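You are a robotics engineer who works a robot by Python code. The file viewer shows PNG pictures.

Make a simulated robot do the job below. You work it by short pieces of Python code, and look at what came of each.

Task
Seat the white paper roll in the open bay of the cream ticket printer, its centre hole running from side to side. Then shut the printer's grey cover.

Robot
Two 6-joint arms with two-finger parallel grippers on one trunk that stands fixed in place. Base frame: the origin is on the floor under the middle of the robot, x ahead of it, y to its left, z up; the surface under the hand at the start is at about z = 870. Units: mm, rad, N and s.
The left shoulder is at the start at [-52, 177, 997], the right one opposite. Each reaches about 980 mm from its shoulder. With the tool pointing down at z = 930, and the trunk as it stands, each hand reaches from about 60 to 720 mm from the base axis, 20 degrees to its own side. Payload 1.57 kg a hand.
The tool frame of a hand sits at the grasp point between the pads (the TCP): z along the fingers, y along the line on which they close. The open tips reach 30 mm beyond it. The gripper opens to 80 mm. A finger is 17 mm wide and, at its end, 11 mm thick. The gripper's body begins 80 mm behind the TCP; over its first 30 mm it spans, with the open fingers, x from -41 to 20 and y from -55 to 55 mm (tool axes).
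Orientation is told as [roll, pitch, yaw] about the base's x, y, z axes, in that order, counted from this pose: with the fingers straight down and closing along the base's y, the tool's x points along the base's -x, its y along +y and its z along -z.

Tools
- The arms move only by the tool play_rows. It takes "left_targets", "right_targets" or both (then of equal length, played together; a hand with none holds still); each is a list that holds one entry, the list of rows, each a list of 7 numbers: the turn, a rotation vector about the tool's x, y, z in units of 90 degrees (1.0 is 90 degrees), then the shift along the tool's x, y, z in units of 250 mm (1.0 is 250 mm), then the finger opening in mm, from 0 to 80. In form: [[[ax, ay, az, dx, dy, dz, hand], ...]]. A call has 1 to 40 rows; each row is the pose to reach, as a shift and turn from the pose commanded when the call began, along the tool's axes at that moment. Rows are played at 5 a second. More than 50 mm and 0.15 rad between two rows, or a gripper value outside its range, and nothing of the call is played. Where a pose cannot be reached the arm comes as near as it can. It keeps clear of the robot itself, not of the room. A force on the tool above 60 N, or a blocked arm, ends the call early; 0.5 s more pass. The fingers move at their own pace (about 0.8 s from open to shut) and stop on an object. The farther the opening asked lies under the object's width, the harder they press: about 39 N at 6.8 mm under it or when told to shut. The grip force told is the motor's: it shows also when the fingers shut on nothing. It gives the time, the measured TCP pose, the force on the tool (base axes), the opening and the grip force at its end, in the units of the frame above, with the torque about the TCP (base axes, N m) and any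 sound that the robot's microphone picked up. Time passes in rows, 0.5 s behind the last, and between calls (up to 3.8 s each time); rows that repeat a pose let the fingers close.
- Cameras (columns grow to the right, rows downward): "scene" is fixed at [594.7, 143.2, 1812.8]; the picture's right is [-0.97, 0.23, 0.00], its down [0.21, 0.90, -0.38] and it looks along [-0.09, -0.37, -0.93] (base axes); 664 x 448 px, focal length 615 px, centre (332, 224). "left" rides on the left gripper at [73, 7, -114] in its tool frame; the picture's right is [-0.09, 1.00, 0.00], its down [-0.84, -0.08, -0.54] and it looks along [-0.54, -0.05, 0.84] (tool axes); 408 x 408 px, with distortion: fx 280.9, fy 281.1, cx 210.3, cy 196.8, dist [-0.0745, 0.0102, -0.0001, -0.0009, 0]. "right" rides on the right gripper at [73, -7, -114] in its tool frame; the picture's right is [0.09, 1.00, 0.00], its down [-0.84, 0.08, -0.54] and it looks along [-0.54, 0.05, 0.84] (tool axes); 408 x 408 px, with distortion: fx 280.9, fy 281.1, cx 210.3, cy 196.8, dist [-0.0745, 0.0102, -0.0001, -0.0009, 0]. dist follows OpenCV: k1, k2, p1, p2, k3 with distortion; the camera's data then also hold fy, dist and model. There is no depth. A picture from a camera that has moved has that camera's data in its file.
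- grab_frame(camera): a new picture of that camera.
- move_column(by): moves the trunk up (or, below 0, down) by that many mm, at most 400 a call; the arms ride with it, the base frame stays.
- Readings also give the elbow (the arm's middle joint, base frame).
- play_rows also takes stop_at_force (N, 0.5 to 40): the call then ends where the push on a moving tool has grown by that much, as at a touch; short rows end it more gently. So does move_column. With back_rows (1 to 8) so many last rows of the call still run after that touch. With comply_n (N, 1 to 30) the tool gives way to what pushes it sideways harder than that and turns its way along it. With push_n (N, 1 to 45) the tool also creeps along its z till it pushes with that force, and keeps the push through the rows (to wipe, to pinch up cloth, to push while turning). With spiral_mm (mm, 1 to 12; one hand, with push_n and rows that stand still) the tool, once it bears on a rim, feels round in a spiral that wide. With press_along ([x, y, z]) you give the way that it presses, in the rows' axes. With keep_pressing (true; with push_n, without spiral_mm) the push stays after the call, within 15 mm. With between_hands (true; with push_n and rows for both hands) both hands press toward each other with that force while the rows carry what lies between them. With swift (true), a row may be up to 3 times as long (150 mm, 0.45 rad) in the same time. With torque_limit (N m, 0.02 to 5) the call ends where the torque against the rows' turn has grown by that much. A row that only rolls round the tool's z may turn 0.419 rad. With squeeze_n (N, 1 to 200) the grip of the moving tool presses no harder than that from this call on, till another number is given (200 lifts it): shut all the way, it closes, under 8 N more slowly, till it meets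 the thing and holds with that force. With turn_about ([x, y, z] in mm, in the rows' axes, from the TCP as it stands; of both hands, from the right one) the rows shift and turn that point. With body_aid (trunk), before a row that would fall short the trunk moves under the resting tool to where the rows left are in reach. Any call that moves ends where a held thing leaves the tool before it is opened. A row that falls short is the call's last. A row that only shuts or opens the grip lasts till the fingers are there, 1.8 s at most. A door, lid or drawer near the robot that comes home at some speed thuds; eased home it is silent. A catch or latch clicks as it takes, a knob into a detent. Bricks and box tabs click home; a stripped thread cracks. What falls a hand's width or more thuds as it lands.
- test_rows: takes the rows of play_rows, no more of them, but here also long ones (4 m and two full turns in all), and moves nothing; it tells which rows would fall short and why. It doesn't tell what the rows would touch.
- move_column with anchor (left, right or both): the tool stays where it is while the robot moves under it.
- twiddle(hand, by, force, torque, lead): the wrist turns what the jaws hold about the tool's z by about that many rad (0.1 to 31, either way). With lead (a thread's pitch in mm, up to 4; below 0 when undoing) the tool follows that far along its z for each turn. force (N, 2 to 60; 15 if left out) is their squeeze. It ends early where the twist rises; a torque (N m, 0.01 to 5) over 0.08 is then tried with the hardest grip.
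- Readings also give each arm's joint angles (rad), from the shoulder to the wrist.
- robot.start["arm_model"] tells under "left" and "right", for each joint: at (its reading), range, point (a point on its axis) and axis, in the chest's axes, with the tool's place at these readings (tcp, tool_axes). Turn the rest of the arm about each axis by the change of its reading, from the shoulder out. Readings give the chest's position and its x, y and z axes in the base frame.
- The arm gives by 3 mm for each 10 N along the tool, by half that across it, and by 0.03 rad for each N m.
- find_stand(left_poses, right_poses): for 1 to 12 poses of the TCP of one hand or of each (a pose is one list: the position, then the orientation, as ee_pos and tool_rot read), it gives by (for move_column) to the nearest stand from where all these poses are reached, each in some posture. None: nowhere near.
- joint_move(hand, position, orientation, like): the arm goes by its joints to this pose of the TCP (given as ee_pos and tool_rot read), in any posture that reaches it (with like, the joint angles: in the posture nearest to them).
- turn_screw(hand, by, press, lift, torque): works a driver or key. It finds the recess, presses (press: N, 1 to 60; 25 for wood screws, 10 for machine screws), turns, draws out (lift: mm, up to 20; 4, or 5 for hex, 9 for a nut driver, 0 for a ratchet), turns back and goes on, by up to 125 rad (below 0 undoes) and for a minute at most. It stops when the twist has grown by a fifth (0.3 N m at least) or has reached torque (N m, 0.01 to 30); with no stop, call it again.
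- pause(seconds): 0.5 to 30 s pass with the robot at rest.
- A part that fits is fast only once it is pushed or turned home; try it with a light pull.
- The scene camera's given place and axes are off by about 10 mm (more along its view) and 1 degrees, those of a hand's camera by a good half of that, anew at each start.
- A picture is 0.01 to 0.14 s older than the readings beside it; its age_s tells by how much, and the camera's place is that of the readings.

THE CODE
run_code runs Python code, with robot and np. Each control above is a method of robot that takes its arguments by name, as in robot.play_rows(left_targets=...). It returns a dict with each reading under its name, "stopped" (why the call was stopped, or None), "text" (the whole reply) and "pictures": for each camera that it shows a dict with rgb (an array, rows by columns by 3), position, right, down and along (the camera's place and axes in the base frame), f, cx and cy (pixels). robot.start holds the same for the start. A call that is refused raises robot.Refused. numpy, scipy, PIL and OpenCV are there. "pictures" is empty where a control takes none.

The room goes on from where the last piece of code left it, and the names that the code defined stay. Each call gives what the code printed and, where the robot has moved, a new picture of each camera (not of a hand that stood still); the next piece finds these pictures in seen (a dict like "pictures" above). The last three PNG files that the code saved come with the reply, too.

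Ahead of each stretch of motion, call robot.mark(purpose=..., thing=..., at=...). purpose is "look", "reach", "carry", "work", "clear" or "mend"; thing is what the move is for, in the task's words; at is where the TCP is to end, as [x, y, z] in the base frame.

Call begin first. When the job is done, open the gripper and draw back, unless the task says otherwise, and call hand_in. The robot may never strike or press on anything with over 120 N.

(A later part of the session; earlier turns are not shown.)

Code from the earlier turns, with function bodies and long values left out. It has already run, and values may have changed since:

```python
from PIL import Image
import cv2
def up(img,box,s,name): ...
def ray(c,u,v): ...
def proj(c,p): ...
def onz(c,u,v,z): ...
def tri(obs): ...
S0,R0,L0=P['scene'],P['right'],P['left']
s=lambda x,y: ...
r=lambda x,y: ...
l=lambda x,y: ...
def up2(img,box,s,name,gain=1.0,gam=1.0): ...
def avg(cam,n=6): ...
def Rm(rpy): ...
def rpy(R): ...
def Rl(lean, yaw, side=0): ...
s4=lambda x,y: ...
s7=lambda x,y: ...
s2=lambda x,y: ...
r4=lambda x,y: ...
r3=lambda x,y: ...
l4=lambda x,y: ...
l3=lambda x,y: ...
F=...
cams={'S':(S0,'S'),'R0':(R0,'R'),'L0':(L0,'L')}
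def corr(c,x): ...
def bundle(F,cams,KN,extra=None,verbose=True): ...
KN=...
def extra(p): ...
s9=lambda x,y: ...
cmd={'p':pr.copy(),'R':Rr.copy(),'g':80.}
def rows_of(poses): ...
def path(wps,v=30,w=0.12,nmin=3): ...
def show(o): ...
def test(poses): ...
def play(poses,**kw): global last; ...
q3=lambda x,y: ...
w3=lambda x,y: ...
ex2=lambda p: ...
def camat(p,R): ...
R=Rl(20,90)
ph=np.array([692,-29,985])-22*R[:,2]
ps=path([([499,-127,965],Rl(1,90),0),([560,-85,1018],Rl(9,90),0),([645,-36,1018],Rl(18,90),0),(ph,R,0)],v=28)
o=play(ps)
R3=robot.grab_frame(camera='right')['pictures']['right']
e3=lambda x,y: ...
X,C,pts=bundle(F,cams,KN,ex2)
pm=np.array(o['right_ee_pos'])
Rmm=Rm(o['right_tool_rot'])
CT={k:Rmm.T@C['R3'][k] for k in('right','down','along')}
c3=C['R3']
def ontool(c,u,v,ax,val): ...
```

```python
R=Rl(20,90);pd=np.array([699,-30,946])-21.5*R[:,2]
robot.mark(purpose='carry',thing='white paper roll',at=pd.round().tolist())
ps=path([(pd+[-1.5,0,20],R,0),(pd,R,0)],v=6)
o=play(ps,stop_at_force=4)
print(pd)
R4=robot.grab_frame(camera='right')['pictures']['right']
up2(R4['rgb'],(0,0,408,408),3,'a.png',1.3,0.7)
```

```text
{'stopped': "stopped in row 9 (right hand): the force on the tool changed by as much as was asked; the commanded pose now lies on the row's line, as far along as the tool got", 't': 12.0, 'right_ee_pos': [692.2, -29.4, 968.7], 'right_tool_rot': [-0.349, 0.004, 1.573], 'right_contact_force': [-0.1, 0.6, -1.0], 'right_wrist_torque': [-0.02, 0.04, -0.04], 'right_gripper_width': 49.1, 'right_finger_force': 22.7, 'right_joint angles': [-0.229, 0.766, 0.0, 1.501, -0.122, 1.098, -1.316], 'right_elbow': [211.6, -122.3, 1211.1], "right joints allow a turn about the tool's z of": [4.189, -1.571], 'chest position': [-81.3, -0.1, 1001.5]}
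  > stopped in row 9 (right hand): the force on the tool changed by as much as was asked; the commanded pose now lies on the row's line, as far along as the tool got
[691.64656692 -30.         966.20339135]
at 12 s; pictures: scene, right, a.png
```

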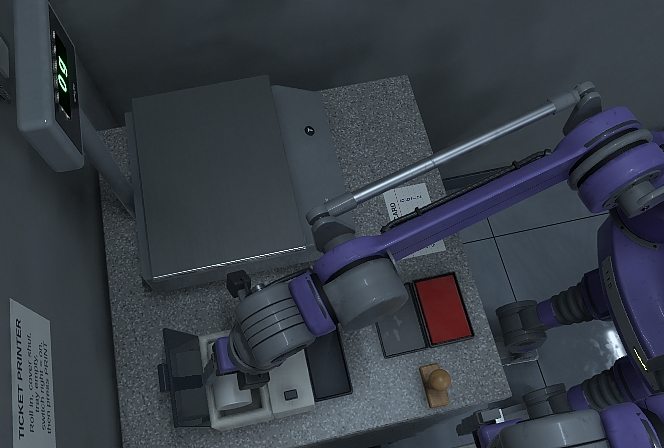

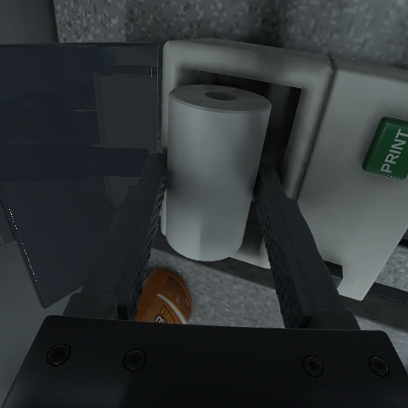

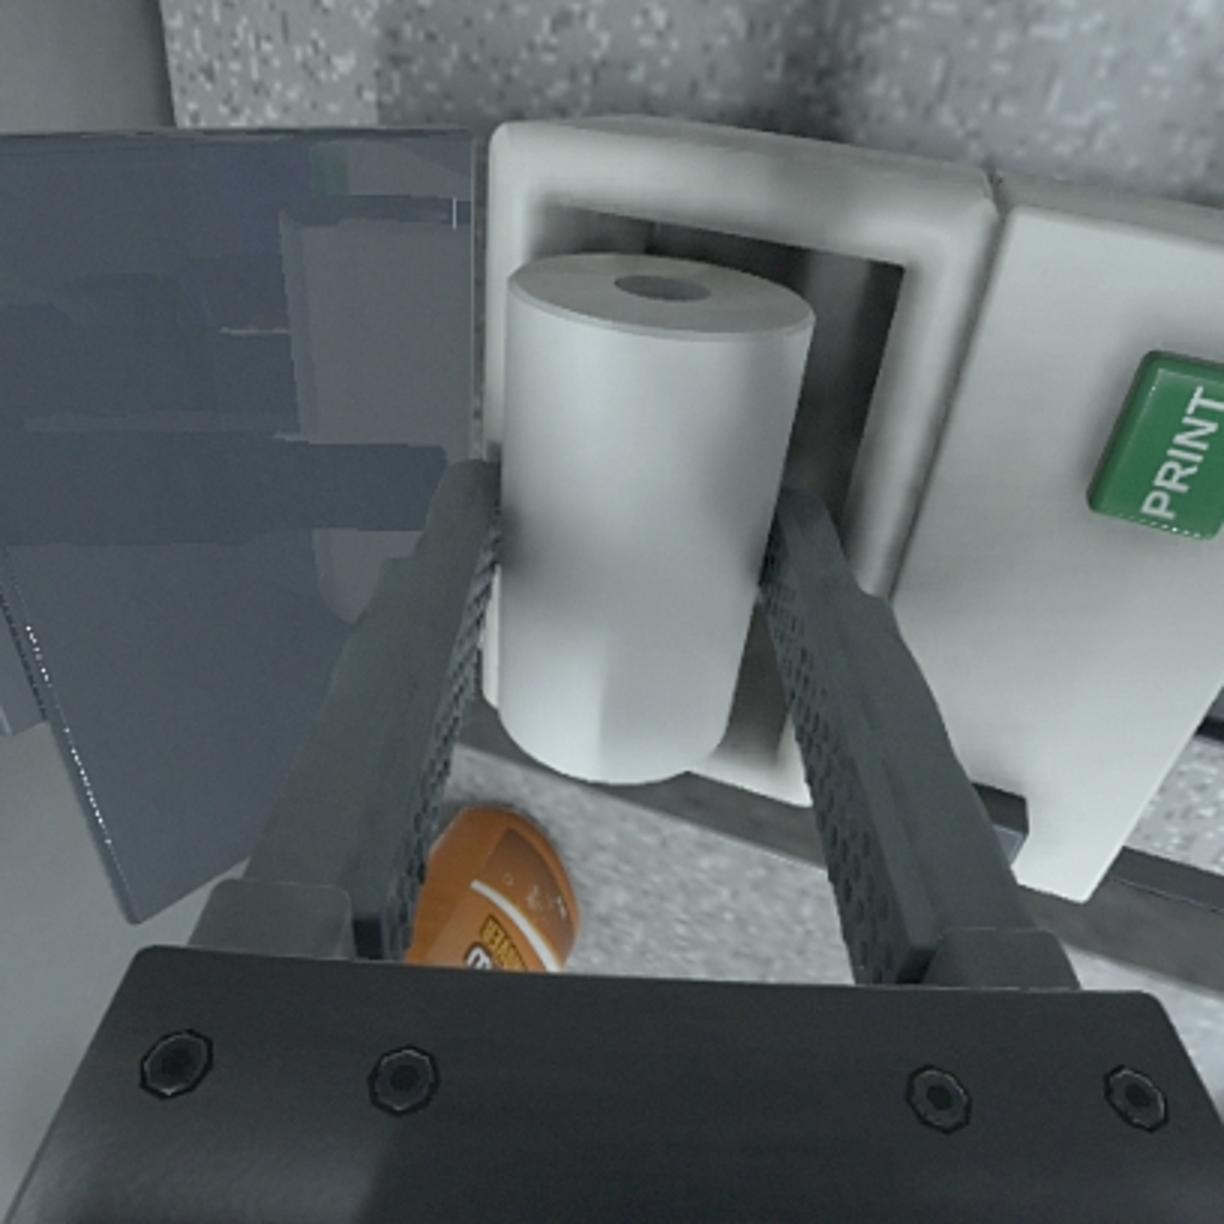

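```python
R=Rl(20,90)
cmd['p']=np.array([691.5,-30,968.7]);cmd['R']=R
robot.mark(purpose='clear',thing='white paper roll',at=[690,-30,974])
p0=cmd['p'].copy()
ps=[(p0+[0,0,1.5],R,54),(p0+[-0.5,0,3],R,55),(p0+[-1.5,0,5.5],R,56)]
o=play(ps)
R5=robot.grab_frame(camera='right')['pictures']['right']
up2(R5['rgb'],(0,0,408,408),3,'a.png',1.3,0.7)
```

```text
{'stopped': None, 't': 13.1, 'right_ee_pos': [689.8, -29.1, 971.5], 'right_tool_rot': [-0.356, 0.002, 1.573], 'right_contact_force': [-0.5, -0.6, -10.2], 'right_wrist_torque': [0.06, -0.33, -0.04], 'right_gripper_width': 54.4, 'right_finger_force': 0.0, 'right_joint angles': [-0.229, 0.756, 0.0, 1.504, -0.124, 1.091, -1.312], 'right_elbow': [210.2, -124.7, 1212.2], "right joints allow a turn about the tool's z of": [4.189, -1.571], 'chest position': [-81.7, 0.1, 1002.2]}
at 13 s; pictures: scene, right, a.png
```

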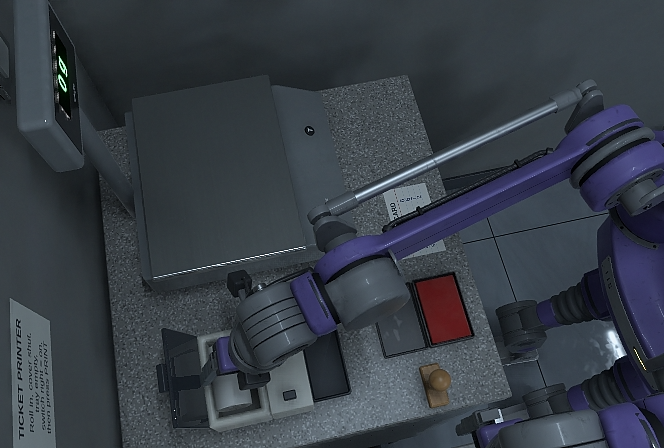

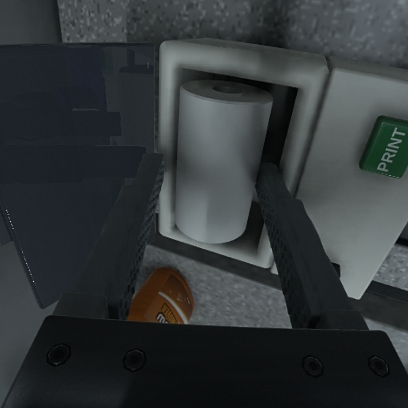

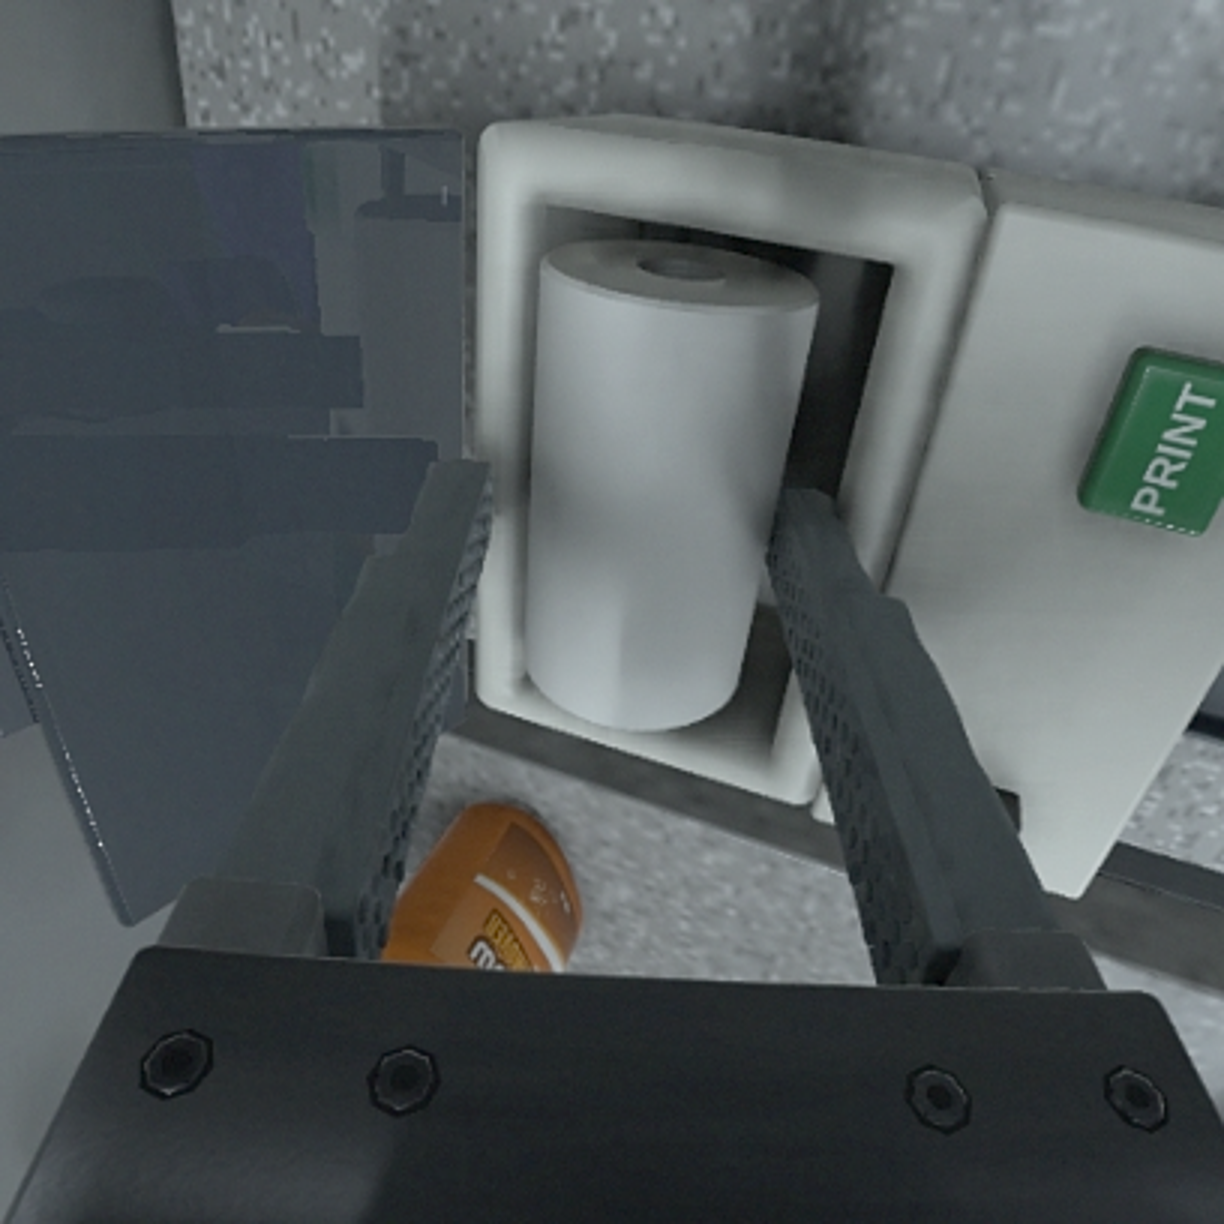

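```python
c5=corr(R5,X[6:12]);c4=corr(R4,X[6:12])
pm=np.array(o['right_ee_pos']);Rmm=Rm(o['right_tool_rot'])
for z in(30,35,40):
    print([ontool(c5,x/3-.5,y/3-.5,2,z) for x,y in((540,263),(819,297),(682,269))])
for nm,c,L in(('R4',c4,((905,266),(848,510),(556,204),(1085,903),(812,806),(483,697))),('R5',c5,((893,264),(836,500),(545,202),(1078,899),(808,806),(476,695)))):
    print(nm,[onz(c,x/3-.5,y/3-.5,940.5).round(1) for x,y in L])
K=np.array([661.5,-30,940.5]);T0=np.array([690.3,-30,969.0])
def piv(ln): return K+Rl(ln,90)@Rl(20,90).T@(T0-K)
for ln in(15,14,13,12,11): print(ln,piv(ln).round(1),end=' ');test([(piv(ln),Rl(ln,90),56)])
```

```text
[array([ 44.8, -22.2,  30. ]), array([44.1, 25.3, 30. ]), array([46.2,  1.4, 30. ])]
[array([ 43.7, -22.6,  35. ]), array([43. , 26.6, 35. ]), array([45.1,  1.9, 35. ])]
[array([ 42.6, -23. ,  40. ]), array([41.9, 27.8, 40. ]), array([44.1,  2.3, 40. ])]
R4 [array([663.9, -81.7, 940.5]), array([662.7, -38.9, 940.5]), array([723. , -81.5, 940.5]), array([590.7,  37.4, 940.5]), array([652.7,  34.2, 940.5]), array([735.5,  33.5, 940.5])]
R5 [array([665.7, -81.8, 940.5]), array([665.1, -40.1, 940.5]), array([725.7, -81.7, 940.5]), array([591.9,  37.2, 940.5]), array([653.3,  35.4, 940.5]), array([738.4,  35.1, 940.5])]
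15 [692.7 -30.  966.4] every row is in reach
14 [693.1 -30.  965.8] every row is in reach
13 [693.6 -30.  965.3] every row is in reach
12 [694.  -30.  964.7] every row is in reach
11 [694.4 -30.  964.1] every row is in reach
at 13 s; pictures: scene
```

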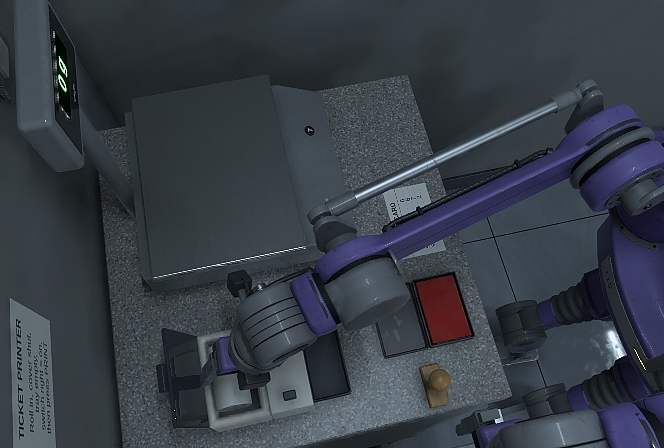

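```python
robot.mark(purpose='mend',thing='white paper roll',at=piv(13).round().tolist())
ps=[(T0+[0,0,2.5],Rl(20,90),54),(piv(19)+[0,0,.5],Rl(19,90),54),(piv(17),Rl(17,90),54),(piv(15),Rl(15,90),54),(piv(13),Rl(13,90),54)]
o=play(ps,stop_at_force=20)
R6=robot.grab_frame(camera='right')['pictures']['right']
up2(R6['rgb'],(0,0,408,408),3,'a.png',1.3,0.7)
```

```text
{'stopped': None, 't': 14.9, 'right_ee_pos': [692.6, -28.6, 968.0], 'right_tool_rot': [-0.255, 0.001, 1.572], 'right_contact_force': [2.2, 1.2, 5.1], 'right_wrist_torque': [0.1, -0.8, -0.04], 'right_gripper_width': 52.0, 'right_finger_force': 0.0, 'right_joint angles': [-0.22, 0.876, 0.0, 1.388, -0.091, 1.189, -1.335], 'right_elbow': [234.7, -119.6, 1178.0], "right joints allow a turn about the tool's z of": [4.363, -1.571], 'chest position': [-82.6, 0.2, 1001.1]}
at 15 s; pictures: scene, right, a.png
```

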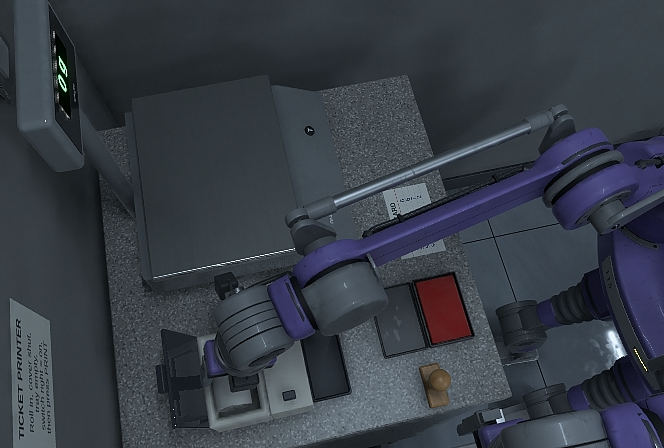

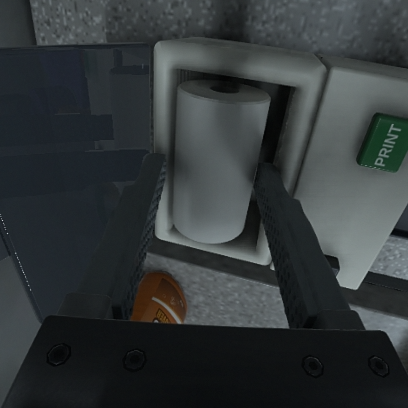

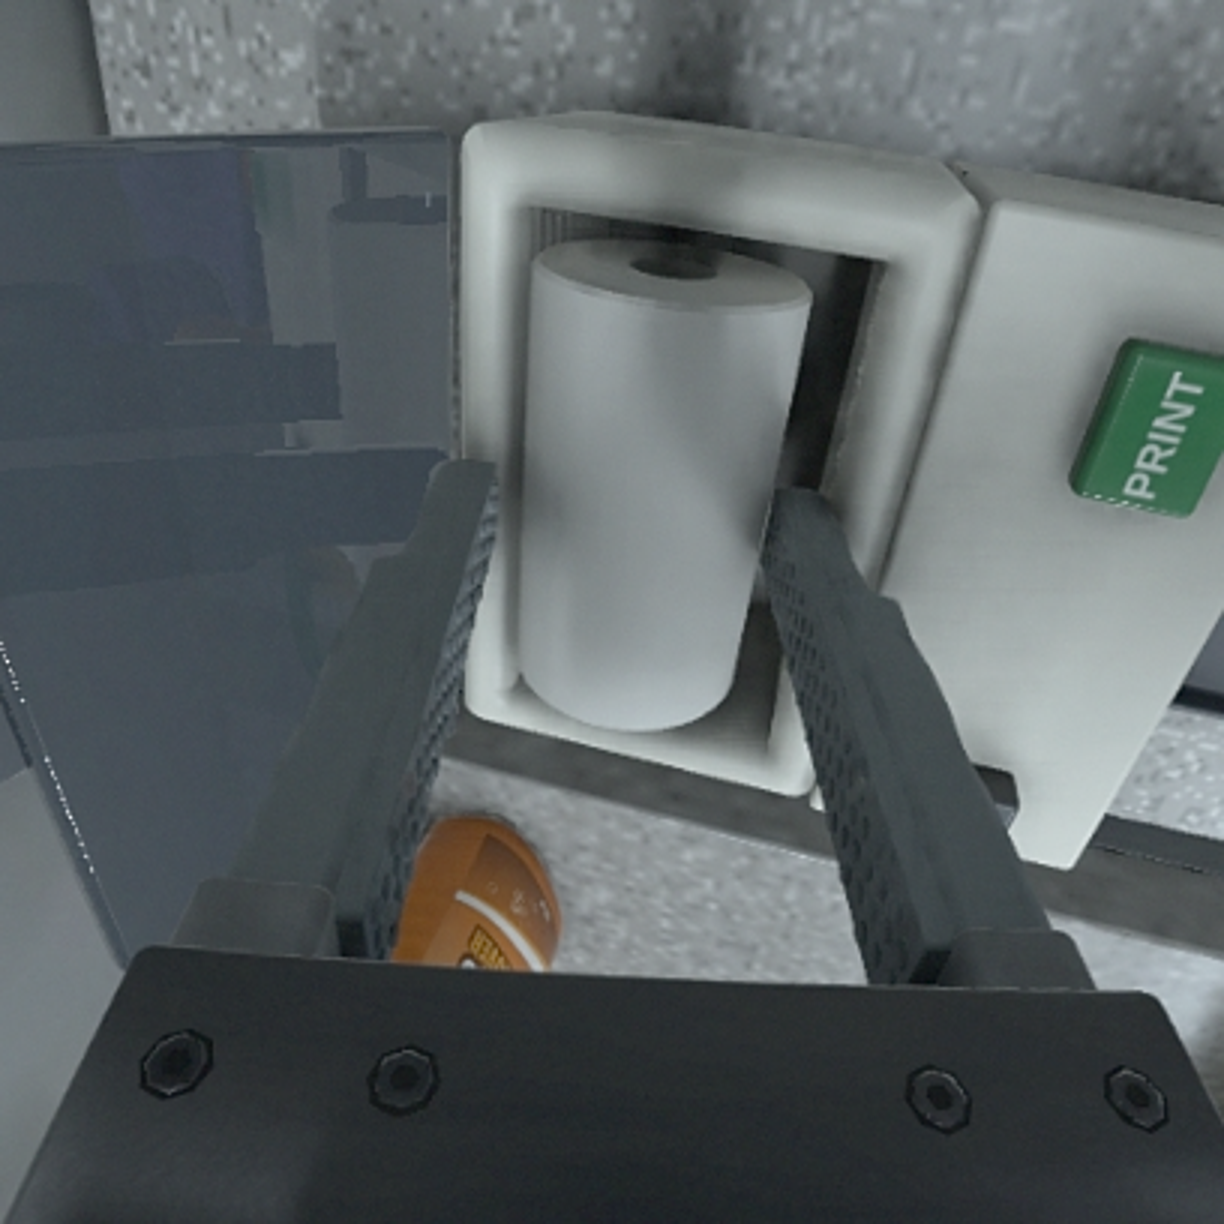

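```python
robot.mark(purpose='mend',thing='white paper roll',at=[690,-30,968])
R=Rl(15.5,90)
ps=[(np.array([692.0,-29.5,968.3]),R,54),(np.array([690.3,-29.5,968.0]),R,0),(np.array([690.3,-29.5,968.0]),R,0)]
o=play(ps,squeeze_n=200)
R7=robot.grab_frame(camera='right')['pictures']['right']
up2(R7['rgb'],(0,0,408,408),3,'a.png',1.3,0.7)
```

```text
{'stopped': None, 't': 16.2, 'right_ee_pos': [689.1, -28.8, 967.4], 'right_tool_rot': [-0.267, 0.001, 1.575], 'right_contact_force': [0.0, -0.7, 0.1], 'right_wrist_torque': [0.0, 0.03, -0.01], 'right_gripper_width': 0.1, 'right_finger_force': 20.3, 'right_joint angles': [-0.223, 0.838, 0.0, 1.422, -0.096, 1.176, -1.332], 'right_elbow': [228.8, -121.3, 1189.6], "right joints allow a turn about the tool's z of": [4.189, -1.571], 'chest position': [-82.1, 0.1, 1001.1]}
at 16 s; pictures: scene, right, a.png
```

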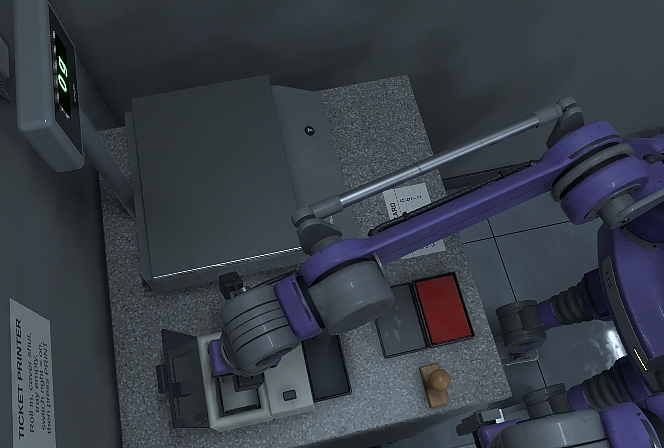

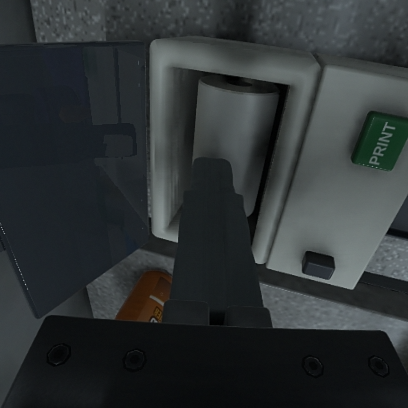

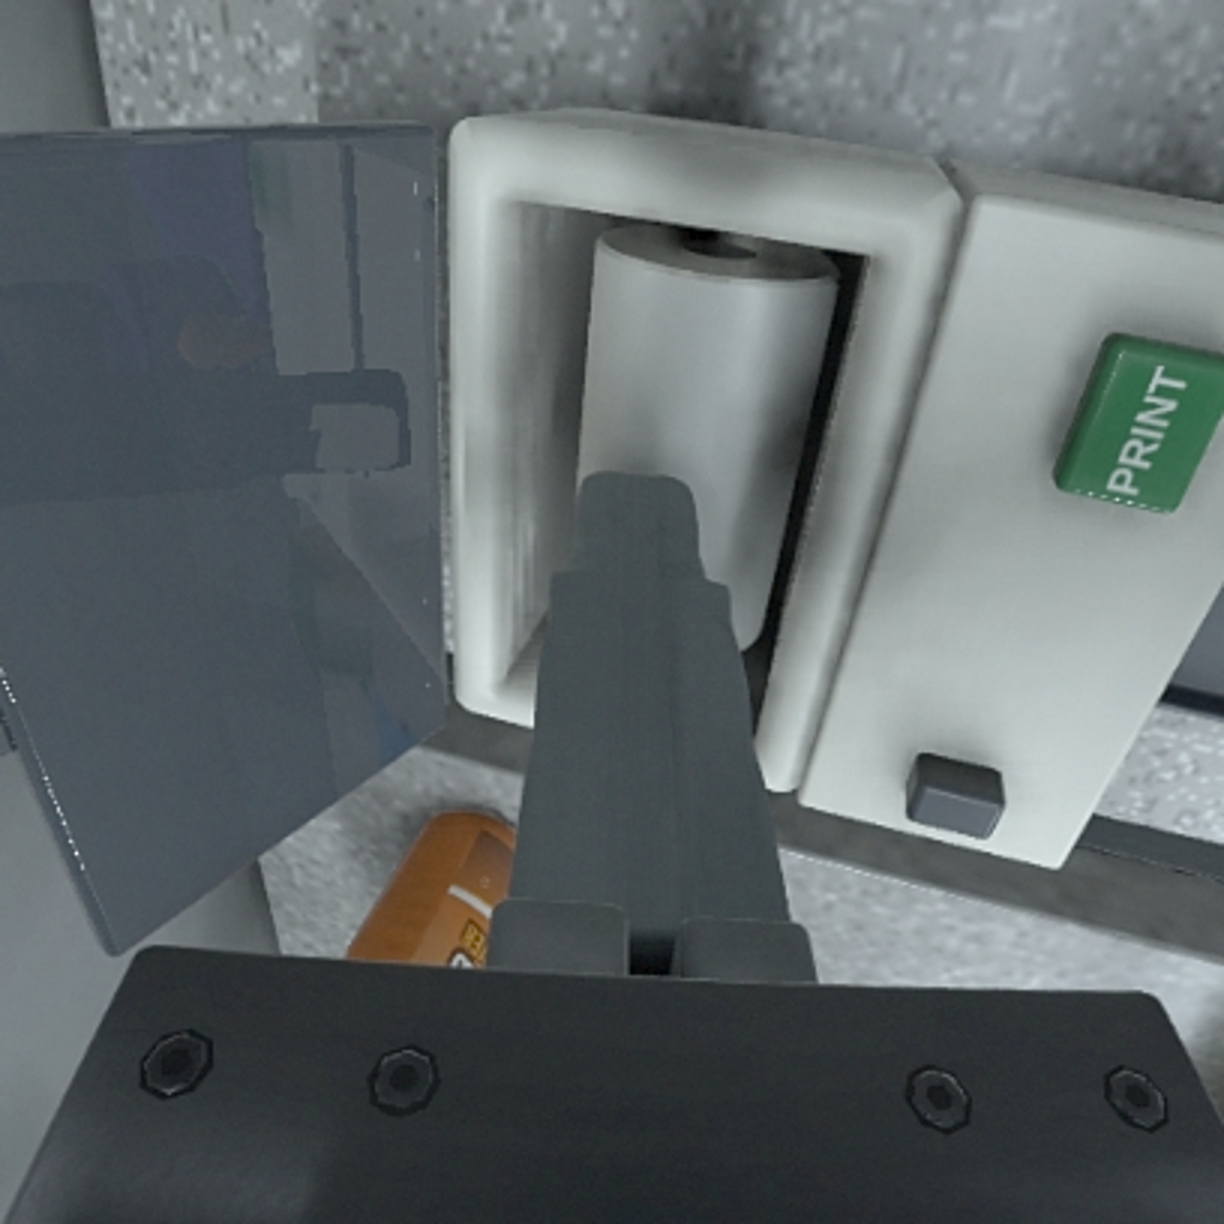

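```python
c7=corr(R7,X[6:12])
pm=np.array(o['right_ee_pos']);Rmm=Rm(o['right_tool_rot'])
def ony(c,x,y,Y,s=3):
    o_,d=ray(c,x/s-.5,y/s-.5);return (o_+d*(Y-o_[1])/d[1]).round(1)
print('tip',ontool(c7,582/3-.5,478/3-.5,0,7),ontool(c7,692/3-.5,486/3-.5,0,7),ontool(c7,637/3-.5,473/3-.5,0,7))
for z in (895,900,905,910): print(z,[onz(c7,x/3-.5,y/3-.5,z).round(1) for x,y in((596,240),(839,271),(760,635))])
for z in (940.5,944): print([onz(c7,x/3-.5,y/3-.5,z).round(1) for x,y in((1061,870),(800,803),(456,708),(452,120),(972,195),(870,255),(515,201),(500,683))])
for Y in (34.5,36.5):
  print('cover low +y',ony(c7,447,727,Y),'top +y',ony(c7,113,957,Y),'rim back',ony(c7,456,708,Y),'front',ony(c7,1061,870,Y),'seam',ony(c7,800,803,Y))
print(tri([(c4,135/3-.5,925/3-.5),(C['R3'],*e3(237,776)[1:]),(C['S'],*s7(172,892)[1:])]))
S7=robot.grab_frame(camera='scene')['pictures']['scene']
def shift(a,b,box):
    g=lambda im:cv2.cvtColor(im[box[1]:box[3],box[0]:box[2]],cv2.COLOR_RGB2GRAY).astype(np.float32)
    M=np.eye(2,3,dtype=np.float32);cc,M=cv2.findTransformECC(g(a),g(b),M,cv2.MOTION_TRANSLATION);return M[:,2].round(2),round(cc,2)
print('tab',shift(S0['rgb'],S7['rgb'],(152,355,172,400)),'switch',shift(S0['rgb'],S7['rgb'],(278,385,304,405)),'cover corner',shift(S0['rgb'],S7['rgb'],(155,320,185,345)),shift(S0['rgb'],S7['rgb'],(165,415,200,435)))
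up2(S7['rgb'],(150,300,330,440),6,'a.png',1.5,.7)
```

```text
tip [  7.  -12.9  25.5] [ 7.   8.  26.2] [ 7.  -2.5 29.8]
895 [array([723.9, -68.2, 895. ]), array([670.4, -70.4, 895. ]), array([669.3,  25. , 895. ])]
900 [array([722.5, -69.2, 900. ]), array([670.4, -71.3, 900. ]), array([669.3,  21.5, 900. ])]
905 [array([721. , -70.2, 905. ]), array([670.4, -72.2, 905. ]), array([669.3,  18.1, 905. ])]
910 [array([719.6, -71.2, 910. ]), array([670.4, -73.2, 910. ]), array([669.4,  14.6, 910. ])]
[array([591.4,  37.2, 940.5]), array([651.5,  37. , 940.5]), array([737.1,  35.8, 940.5]), array([737.3, -92.6, 940.5]), array([653.4, -93.1, 940.5]), array([666.1, -82.1, 940.5]), array([725.7, -81.4, 940.5]), array([725.7,  24.2, 940.5])]
[array([593.3,  33.7, 944. ]), array([651.9,  33.5, 944. ]), array([735.5,  32.4, 944. ]), array([735.7, -93. , 944. ]), array([653.8, -93.4, 944. ]), array([666.2, -82.6, 944. ]), array([724.3, -82. , 944. ]), array([724.4,  21. , 944. ])]
cover low +y [735.6  34.5 948.7] top +y [ 764.7   34.5 1023.8] rim back [736.5  34.5 941.8] front [592.8  34.5 943.2] seam [651.8  34.5 943. ]
cover low +y [736.6  36.5 946.8] top +y [ 766.    36.5 1023. ] rim back [737.4  36.5 939.8] front [591.7  36.5 941.2] seam [651.6  36.5 941. ]
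(array([ 764.68945359,   36.05917495, 1023.18488852]), [[-1.5, -0.2], [-0.9, -0.8], [1.1, 0.4]])
tab (array([-1.38,  0.72], dtype=float32), 0.92) switch (array([-1.43,  0.2 ], dtype=float32), 0.9) cover corner (array([-1.13,  0.81], dtype=float32), 0.98) (array([-0.79,  0.39], dtype=float32), 0.85)
at 16 s; pictures: a.png
```

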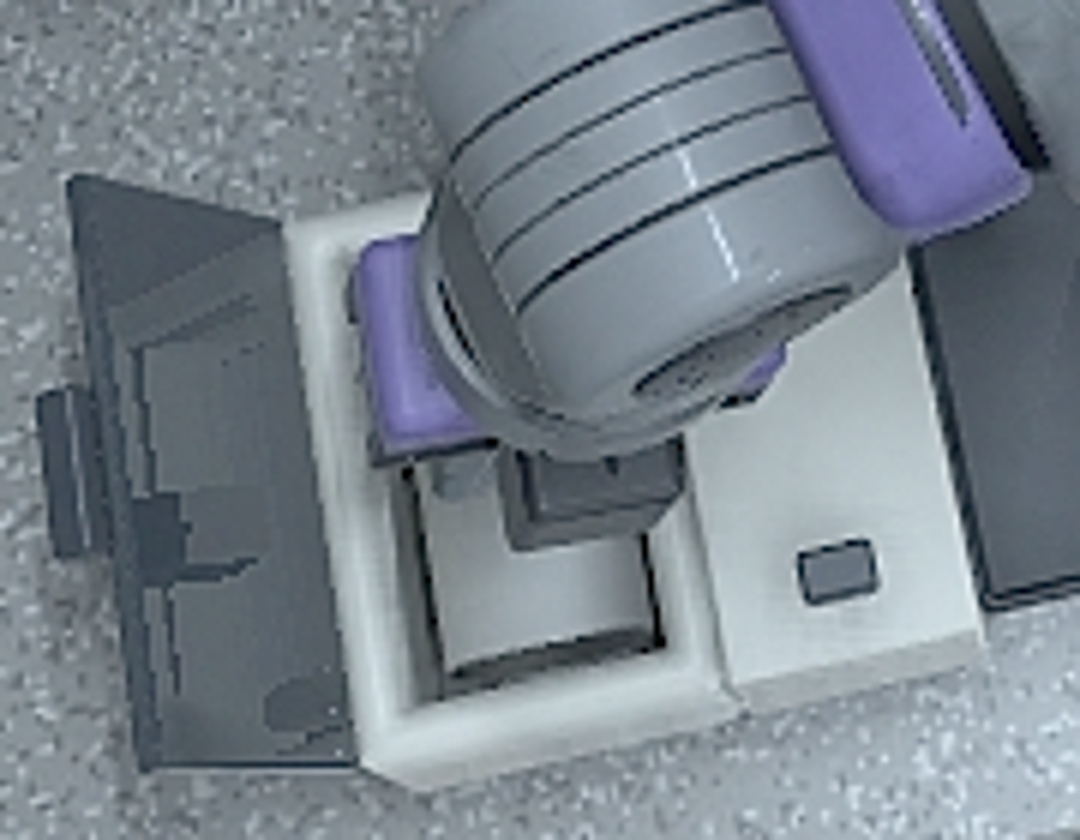

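```python
H=np.array([736.,944.5]);Y=-29.
def un(a): a=np.radians(a);return np.array([-np.cos(a),np.sin(a)]),np.array([np.sin(a),np.cos(a)])
def cv(a,u,n): U,N=un(a);return H+u*U+n*N
def zf(t): t=np.radians(t);return np.array([np.sin(t),-np.cos(t)]),np.array([np.cos(t),np.sin(t)])
def hook(a,t,w,deep,gap):
    z,f=zf(t);p=cv(a,90.5,12.5)+(gap-w/2)*f+(deep-30)*z
    return (np.array([p[0],Y,p[1]]),Rl(t,90),w+1.5)
def edge(P,n=25): return np.concatenate([np.linspace(P[i],P[(i+1)%len(P)],n*3) for i in range(len(P))])
def coverpts(a): return np.concatenate([edge([cv(a,*q) for q in((0,-2.5),(84,-2.5),(84,2.5),(0,2.5))]),edge([cv(a,*q) for q in((78,2.5),(90.5,3),(90.5,12.5),(78,12.5))],8)])
def fingers(ps):
    p,R,g=ps;p=p[[0,2]];z=R[[0,2],2];f=-R[[0,2],1];w=max(g-1.5,0)/2
    return [edge([p+s*a*f+b*z for a,b in((w,30),(w+11,30),(w+11,-7),(w+15,-8),(w+15,-80),(w,-80))]) for s in(1,-1)]
from scipy.spatial.distance import cdist
def clr(ps,a): 
    fa,ne=fingers(ps);return round(cdist(fa,coverpts(a)).min(),1),round(cdist(ne,coverpts(a)).min(),1),round(ne[:,1].min(),1)
for t in(25,30,35,40):
  for w in(60,70):
    h=hook(110,t,w,13,3);print(t,w,h[0].round(1),clr(h,110),end=' ');test([h])
```

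```text
25 60 [ 747.   -29.  1029.3] (np.float64(3.0), np.float64(16.1), np.float64(984.7)) right hand would fall short: row 1 (row 1: the arm is stretched; short by 17.0 mm and 0.035 rad; no clear posture reaches the last pose from here; it does with the tool turned by [0.0, -0.262, 0.0] rad about the base axes; with body_aid the robot looks for a place from which the rows are in reach)
25 70 [ 742.5  -29.  1027.2] (np.float64(3.0), np.float64(23.2), np.float64(980.5)) right hand would fall short: row 1 (row 1: the arm is stretched; short by 7.0 mm and 0.017 rad; no clear posture reaches the last pose from here; it does with the tool turned by [0.0, -0.262, 0.0] rad about the base axes; with body_aid the robot looks for a place from which the rows are in reach)
30 60 [ 746.8  -29.  1026.5] (np.float64(3.0), np.float64(11.7), np.float64(980.0)) every row is in reach
30 70 [ 742.5  -29.  1024. ] (np.float64(3.0), np.float64(18.1), np.float64(975.0)) every row is in reach
35 60 [ 746.8  -29.  1023.7] (np.float64(3.0), np.float64(7.0), np.float64(975.6)) every row is in reach
35 70 [ 742.7  -29.  1020.8] (np.float64(3.0), np.float64(12.8), np.float64(969.9)) every row is in reach
40 60 [ 747.1  -29.  1020.9] (np.float64(3.0), np.float64(2.3), np.float64(971.6)) every row is in reach
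40 70 [ 743.3  -29.  1017.7] (np.float64(3.0), np.float64(7.2), np.float64(965.2)) every row is in reach
at 16 s; pictures: scene
```

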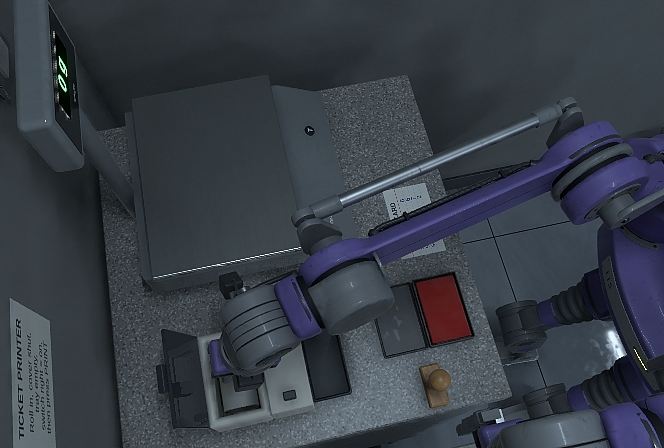

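```python
pre=hook(110,33,66,-7,4);print(pre[0])
ps=path([([686,Y,1000],Rl(20,90),8),([698,Y,1038],Rl(28,90),55),([716,Y,1044],Rl(32,90),67.5),pre],v=22,w=.1)
for q in ps: print(q[0].round(1),round(q[2]),clr(q,110))
test(ps)
```

```text
[ 734.22588996  -29.         1040.50320939]
[688.3 -29.3 975.3] 2 (np.float64(26.5), np.float64(37.0), np.float64(943.4))
[686.3 -29.1 989.9] 5 (np.float64(30.9), np.float64(42.6), np.float64(957.3))
[ 687.3  -29.  1012.4] 22 (np.float64(30.7), np.float64(53.7), np.float64(976.6))
[ 695.   -29.  1034.2] 48 (np.float64(21.6), np.float64(60.6), np.float64(992.1))
[ 712.5  -29.  1043.7] 65 (np.float64(12.5), np.float64(50.0), np.float64(995.8))
[ 727.   -29.  1042.9] 68 (np.float64(7.0), np.float64(35.8), np.float64(993.9))
[ 734.2  -29.  1040.5] 68 (np.float64(7.4), np.float64(27.9), np.float64(991.4))
every row is in reach
at 16 s; pictures: scene
```

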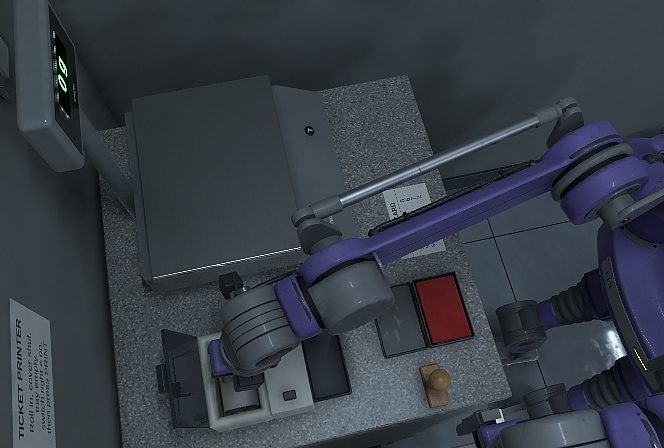

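```python
robot.mark(purpose='reach',thing="printer's grey cover",at=hook(110,33,66,13,3)[0].round().tolist())
ps=path([([686,Y,1000],Rl(20,90),35),([698,Y,1038],Rl(28,90),67.5),([716,Y,1045],Rl(32,90),67.5),pre],v=13,w=.1)
print([clr(q,110)[0] for q in ps])
o=play(ps)
R8=robot.grab_frame(camera='right')['pictures']['right']
def overlay(c,a,name,s=3):
    im=(np.clip(c['rgb']/255*1.5,0,1)**.7*255).astype(np.uint8);im=cv2.resize(im,None,fx=s,fy=s,interpolation=cv2.INTER_CUBIC)
    if a is not None:
      for prof,ys in((((0,-2.5),(84,-2.5),(84,2.5),(0,2.5)),(-92.5,36)),(((78,3),(90.5,3),(90.5,12.5),(78,12.5)),(-46,-10))):
        for y in ys:
            for q in prof:
                p=cv(a,*q);u=(proj(c,[p[0]+1.5,y,p[1]])+.5)*s;cv2.circle(im,(int(u[0]),int(u[1])),3,(255,0,0),-1)
    Image.fromarray(im).save(name)
overlay(corr(R8,X[6:12]),110,'a.png')
```

```text
[np.float64(24.3), np.float64(23.8), np.float64(23.6), np.float64(22.8), np.float64(21.4), np.float64(18.1), np.float64(13.9), np.float64(13.8), np.float64(9.1), np.float64(7.6), np.float64(7.4)]
{'stopped': None, 't': 18.7, 'right_ee_pos': [733.0, -26.5, 1041.2], 'right_tool_rot': [-0.576, -0.002, 1.573], 'right_contact_force': [0.3, -0.8, -0.2], 'right_wrist_torque': [0.03, -0.03, 0.02], 'right_gripper_width': 67.5, 'right_finger_force': 0.0, 'right_joint angles': [-0.232, 0.757, 0.0, 1.353, -0.192, 0.878, -1.272], 'right_elbow': [208.2, -125.4, 1212.6], "right joints allow a turn about the tool's z of": [4.189, -1.745], 'chest position': [-82.1, 0.2, 1001.1]}
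at 19 s; pictures: scene, right, a.png
```

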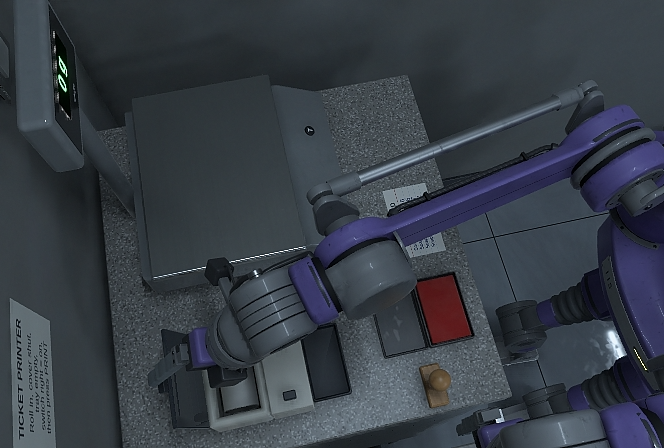

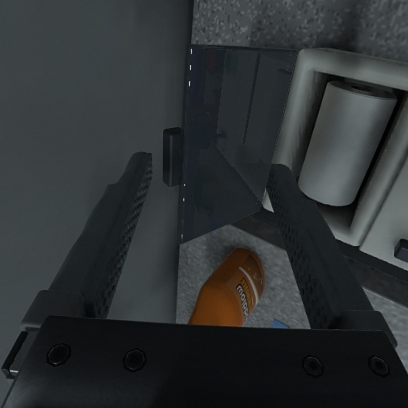

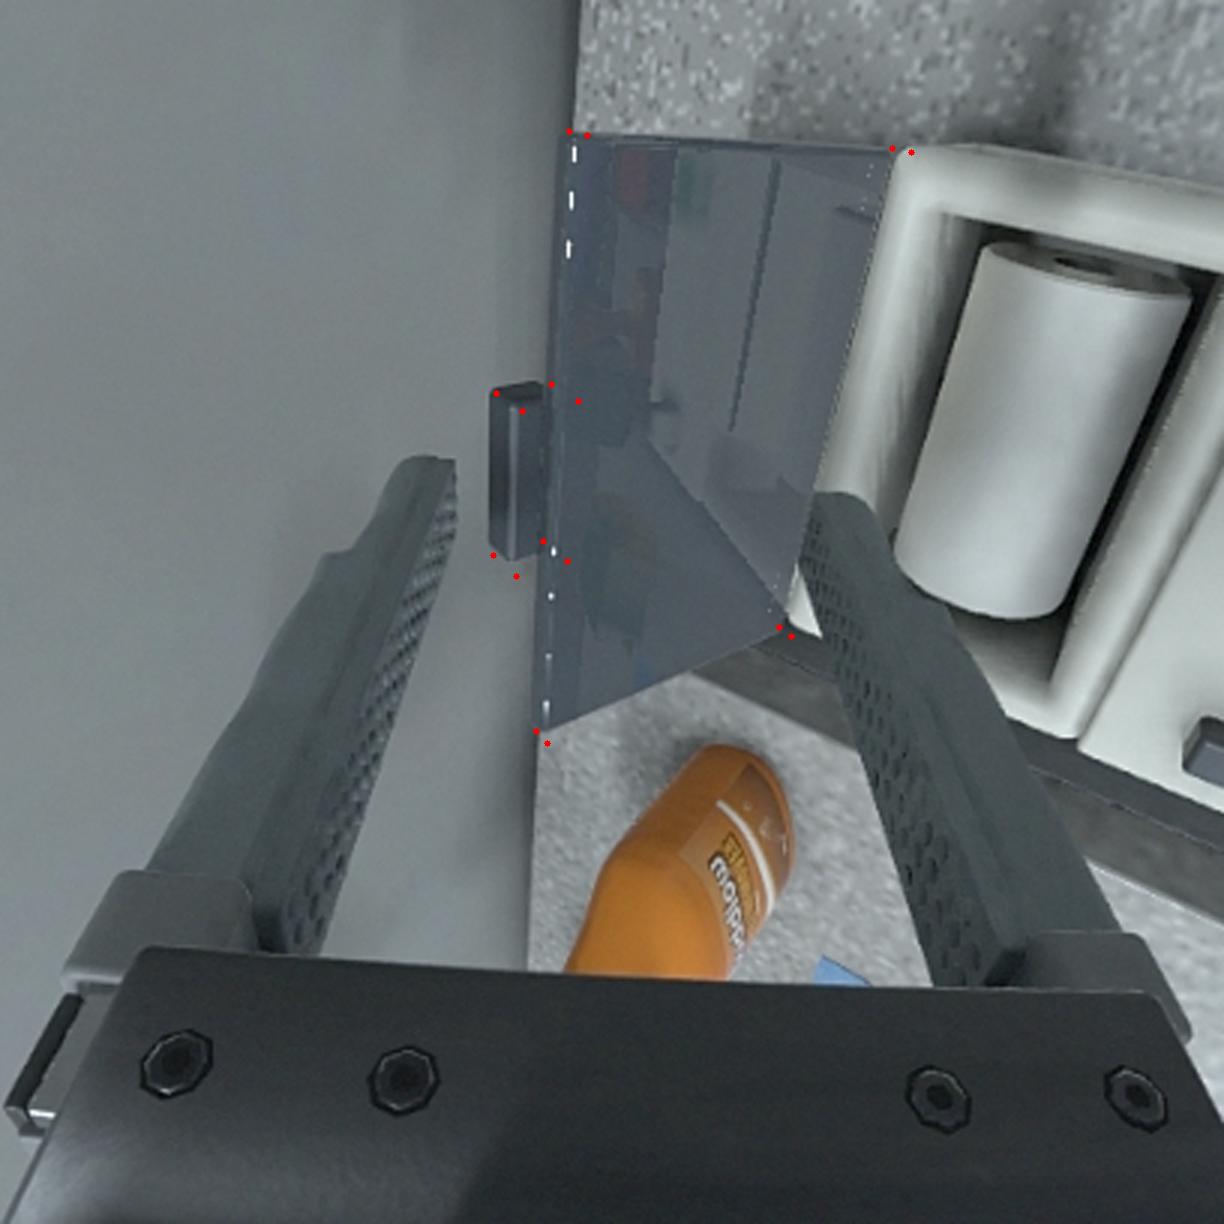

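```python
Y=-30.
def wneed(a,t,deep): s_=np.radians(a+t);return (25-deep*np.cos(s_))/np.sin(s_)
ps=[hook(110,33,66,-1,4),hook(110,33,66,7,3.5),hook(109,33,66,13,2)]
for a in range(105,54,-5):
    t=33+2*(110-a)/55;ps.append(hook(a,t,min(66,wneed(a,t,13)+max(0,a-90)*.45),13.5,1 if a>100 else 0))
print([(q[0].round(),round(q[2])) for q in ps])
test(ps)
robot.mark(purpose='work',thing="printer's grey cover",at=ps[-1][0].round().tolist())
o=play(ps,stop_at_force=10)
R9=robot.grab_frame(camera='right')['pictures']['right']
overlay(corr(R9,X[6:12]),55,'a.png')
```

```text
[(array([ 737.,  -30., 1035.]), 68), (array([ 741.,  -30., 1028.]), 68), (array([ 742.,  -30., 1023.]), 68), (array([ 739.,  -30., 1027.]), 60), (array([ 734.,  -30., 1031.]), 53), (array([ 729.,  -30., 1035.]), 46), (array([ 723.,  -30., 1038.]), 40), (array([ 717.,  -30., 1039.]), 37), (array([ 710.,  -30., 1040.]), 35), (array([ 703.,  -30., 1040.]), 33), (array([ 695.,  -30., 1039.]), 31), (array([ 688.,  -30., 1038.]), 29), (array([ 681.,  -30., 1035.]), 28), (array([ 675.,  -30., 1032.]), 26)]
every row is in reach
{'stopped': "stopped in row 5 (right hand): the force on the tool changed by as much as was asked; the commanded pose now lies on the row's line, as far along as the tool got", 't': 20.4, 'right_ee_pos': [740.1, -29.3, 1028.2], 'right_tool_rot': [-0.591, 0.001, 1.575], 'right_contact_force': [2.3, 0.1, 6.0], 'right_wrist_torque': [0.02, -0.19, 0.02], 'right_gripper_width': 54.2, 'right_finger_force': 2.8, 'right_joint angles': [-0.227, 0.777, 0.0, 1.384, -0.194, 0.866, -1.276], 'right_elbow': [214.7, -123.5, 1208.4], "right joints allow a turn about the tool's z of": [4.189, -1.745], 'chest position': [-82.3, 0.1, 1001.1]}
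  > stopped in row 5 (right hand): the force on the tool changed by as much as was asked; the commanded pose now lies on the row's line, as far along as the tool got
at 21 s; pictures: scene, right, a.png
```

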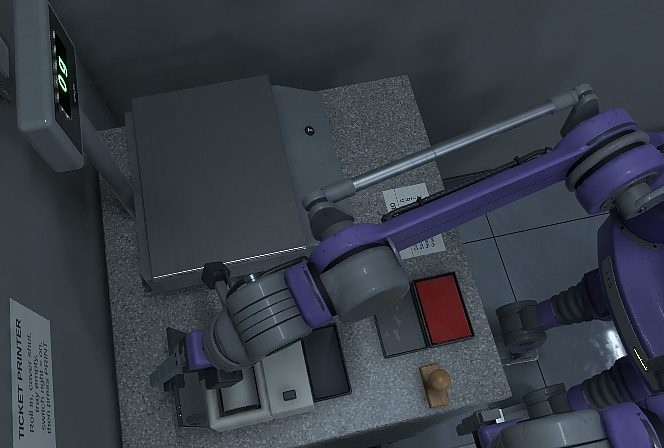

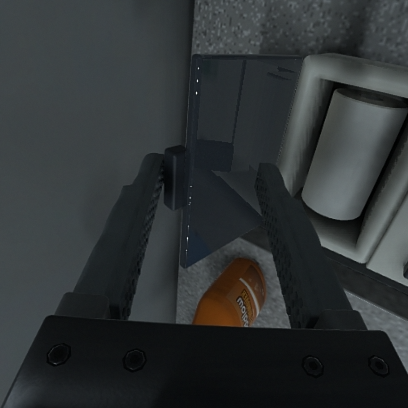

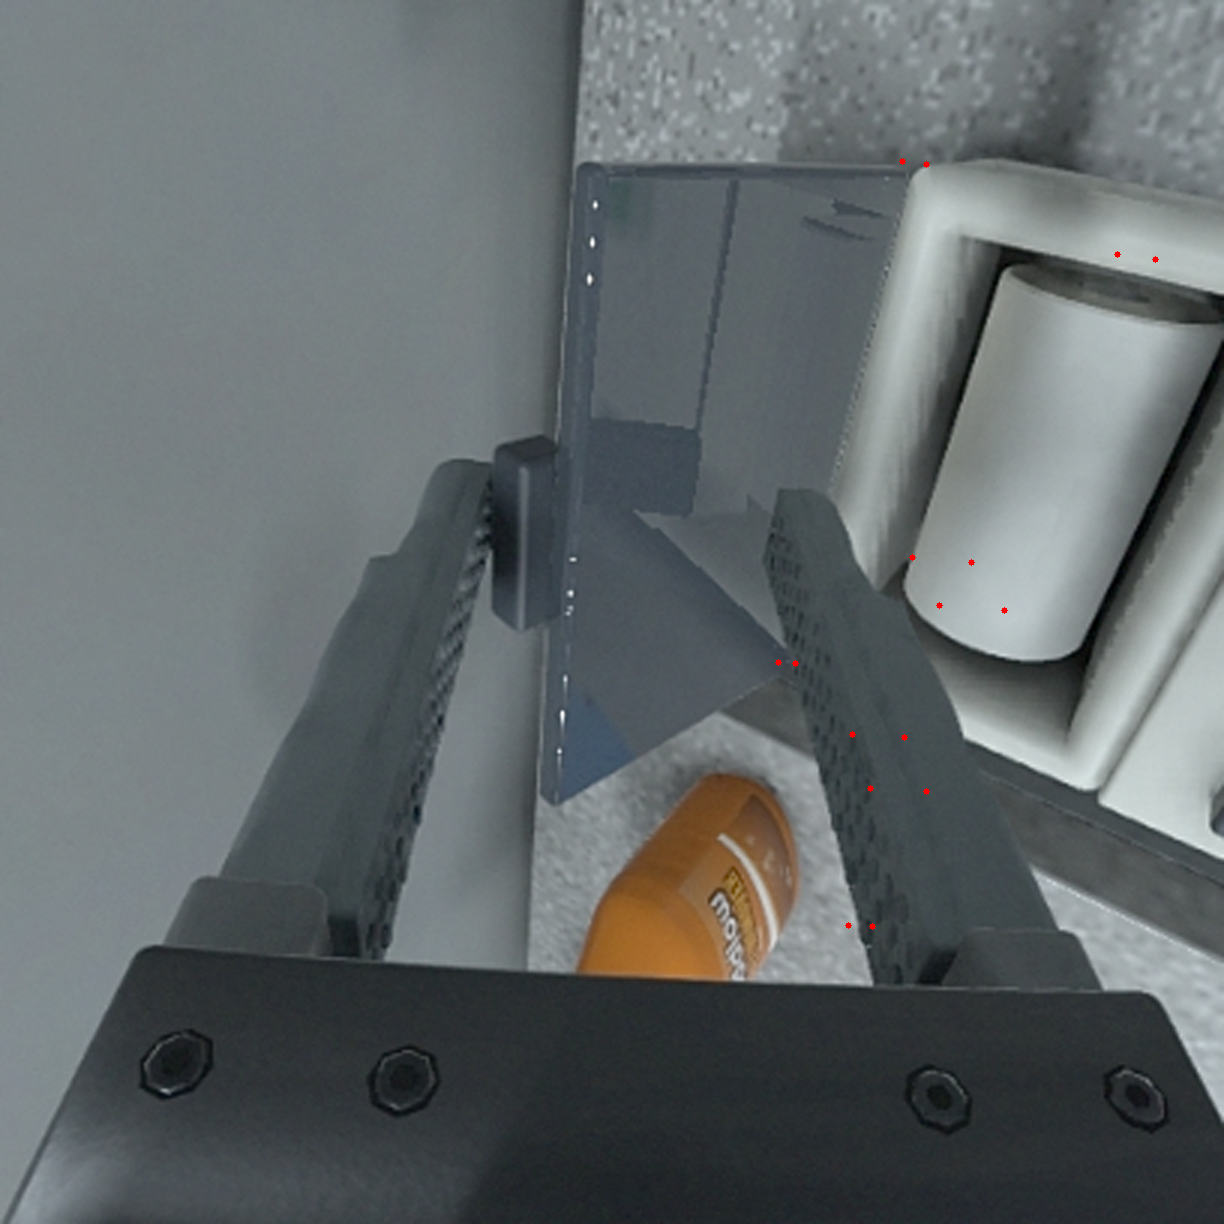

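```python
c9=corr(R9,X[6:12]);c8=corr(R8,X[6:12])
for c,L in((c8,((537,732,36),(546,735,36),(489,548,-10),(512,560,-10))),(c9,((540,795,36),(556,806,36),(491,612,-10),(520,631,-10)))):
    out=[]
    for x,y,yy in L:
        p=ony(c,x,y,yy);d=p[[0,2]]-H-[1.5,0];out.append((p.tolist(),round(np.hypot(*d),1),round(180-np.degrees(np.arctan2(d[1],d[0])),1)))
    print(out)
pm=np.array(o['right_ee_pos']);z,f=zf(33.86)
for a in(108,106,104,102,100):
    E=cv(a,90.5,12.5);p=cv(a,84,2.5)
    print(a,'gap',round(27.1-(E-pm[[0,2]])@f,1),'deep',round(30-(E-pm[[0,2]])@z,1),((proj(c9,[E[0]+1.5,-10,E[1]])+.5)*3).round(),((proj(c9,[p[0]+1.5,36,p[1]])+.5)*3).round())
```

```text
[([768.4, 36.0, 1022.7], np.float64(84.1), np.float64(111.6)), ([766.1, 36.0, 1022.2], np.float64(82.8), np.float64(110.2)), ([782.8, -10.0, 1023.7], np.float64(91.2), np.float64(119.8)), ([776.1, -10.0, 1024.2], np.float64(88.6), np.float64(115.8))]
[([760.9, 36.0, 1025.8], np.float64(84.6), np.float64(106.1)), ([756.2, 36.0, 1026.1], np.float64(83.7), np.float64(102.9)), ([772.9, -10.0, 1029.1], np.float64(91.7), np.float64(112.7)), ([764.8, -10.0, 1030.1], np.float64(89.8), np.float64(107.7))]
108 gap -1.8 deep 8.8 [482. 598.] [529. 779.]
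106 gap -0.1 deep 11.6 [488. 607.] [536. 787.]
104 gap 1.6 deep 14.2 [496. 615.] [543. 795.]
102 gap 3.5 deep 16.8 [504. 624.] [552. 804.]
100 gap 5.4 deep 19.4 [512. 633.] [560. 812.]
at 21 s; pictures: none, as the robot has not moved
```

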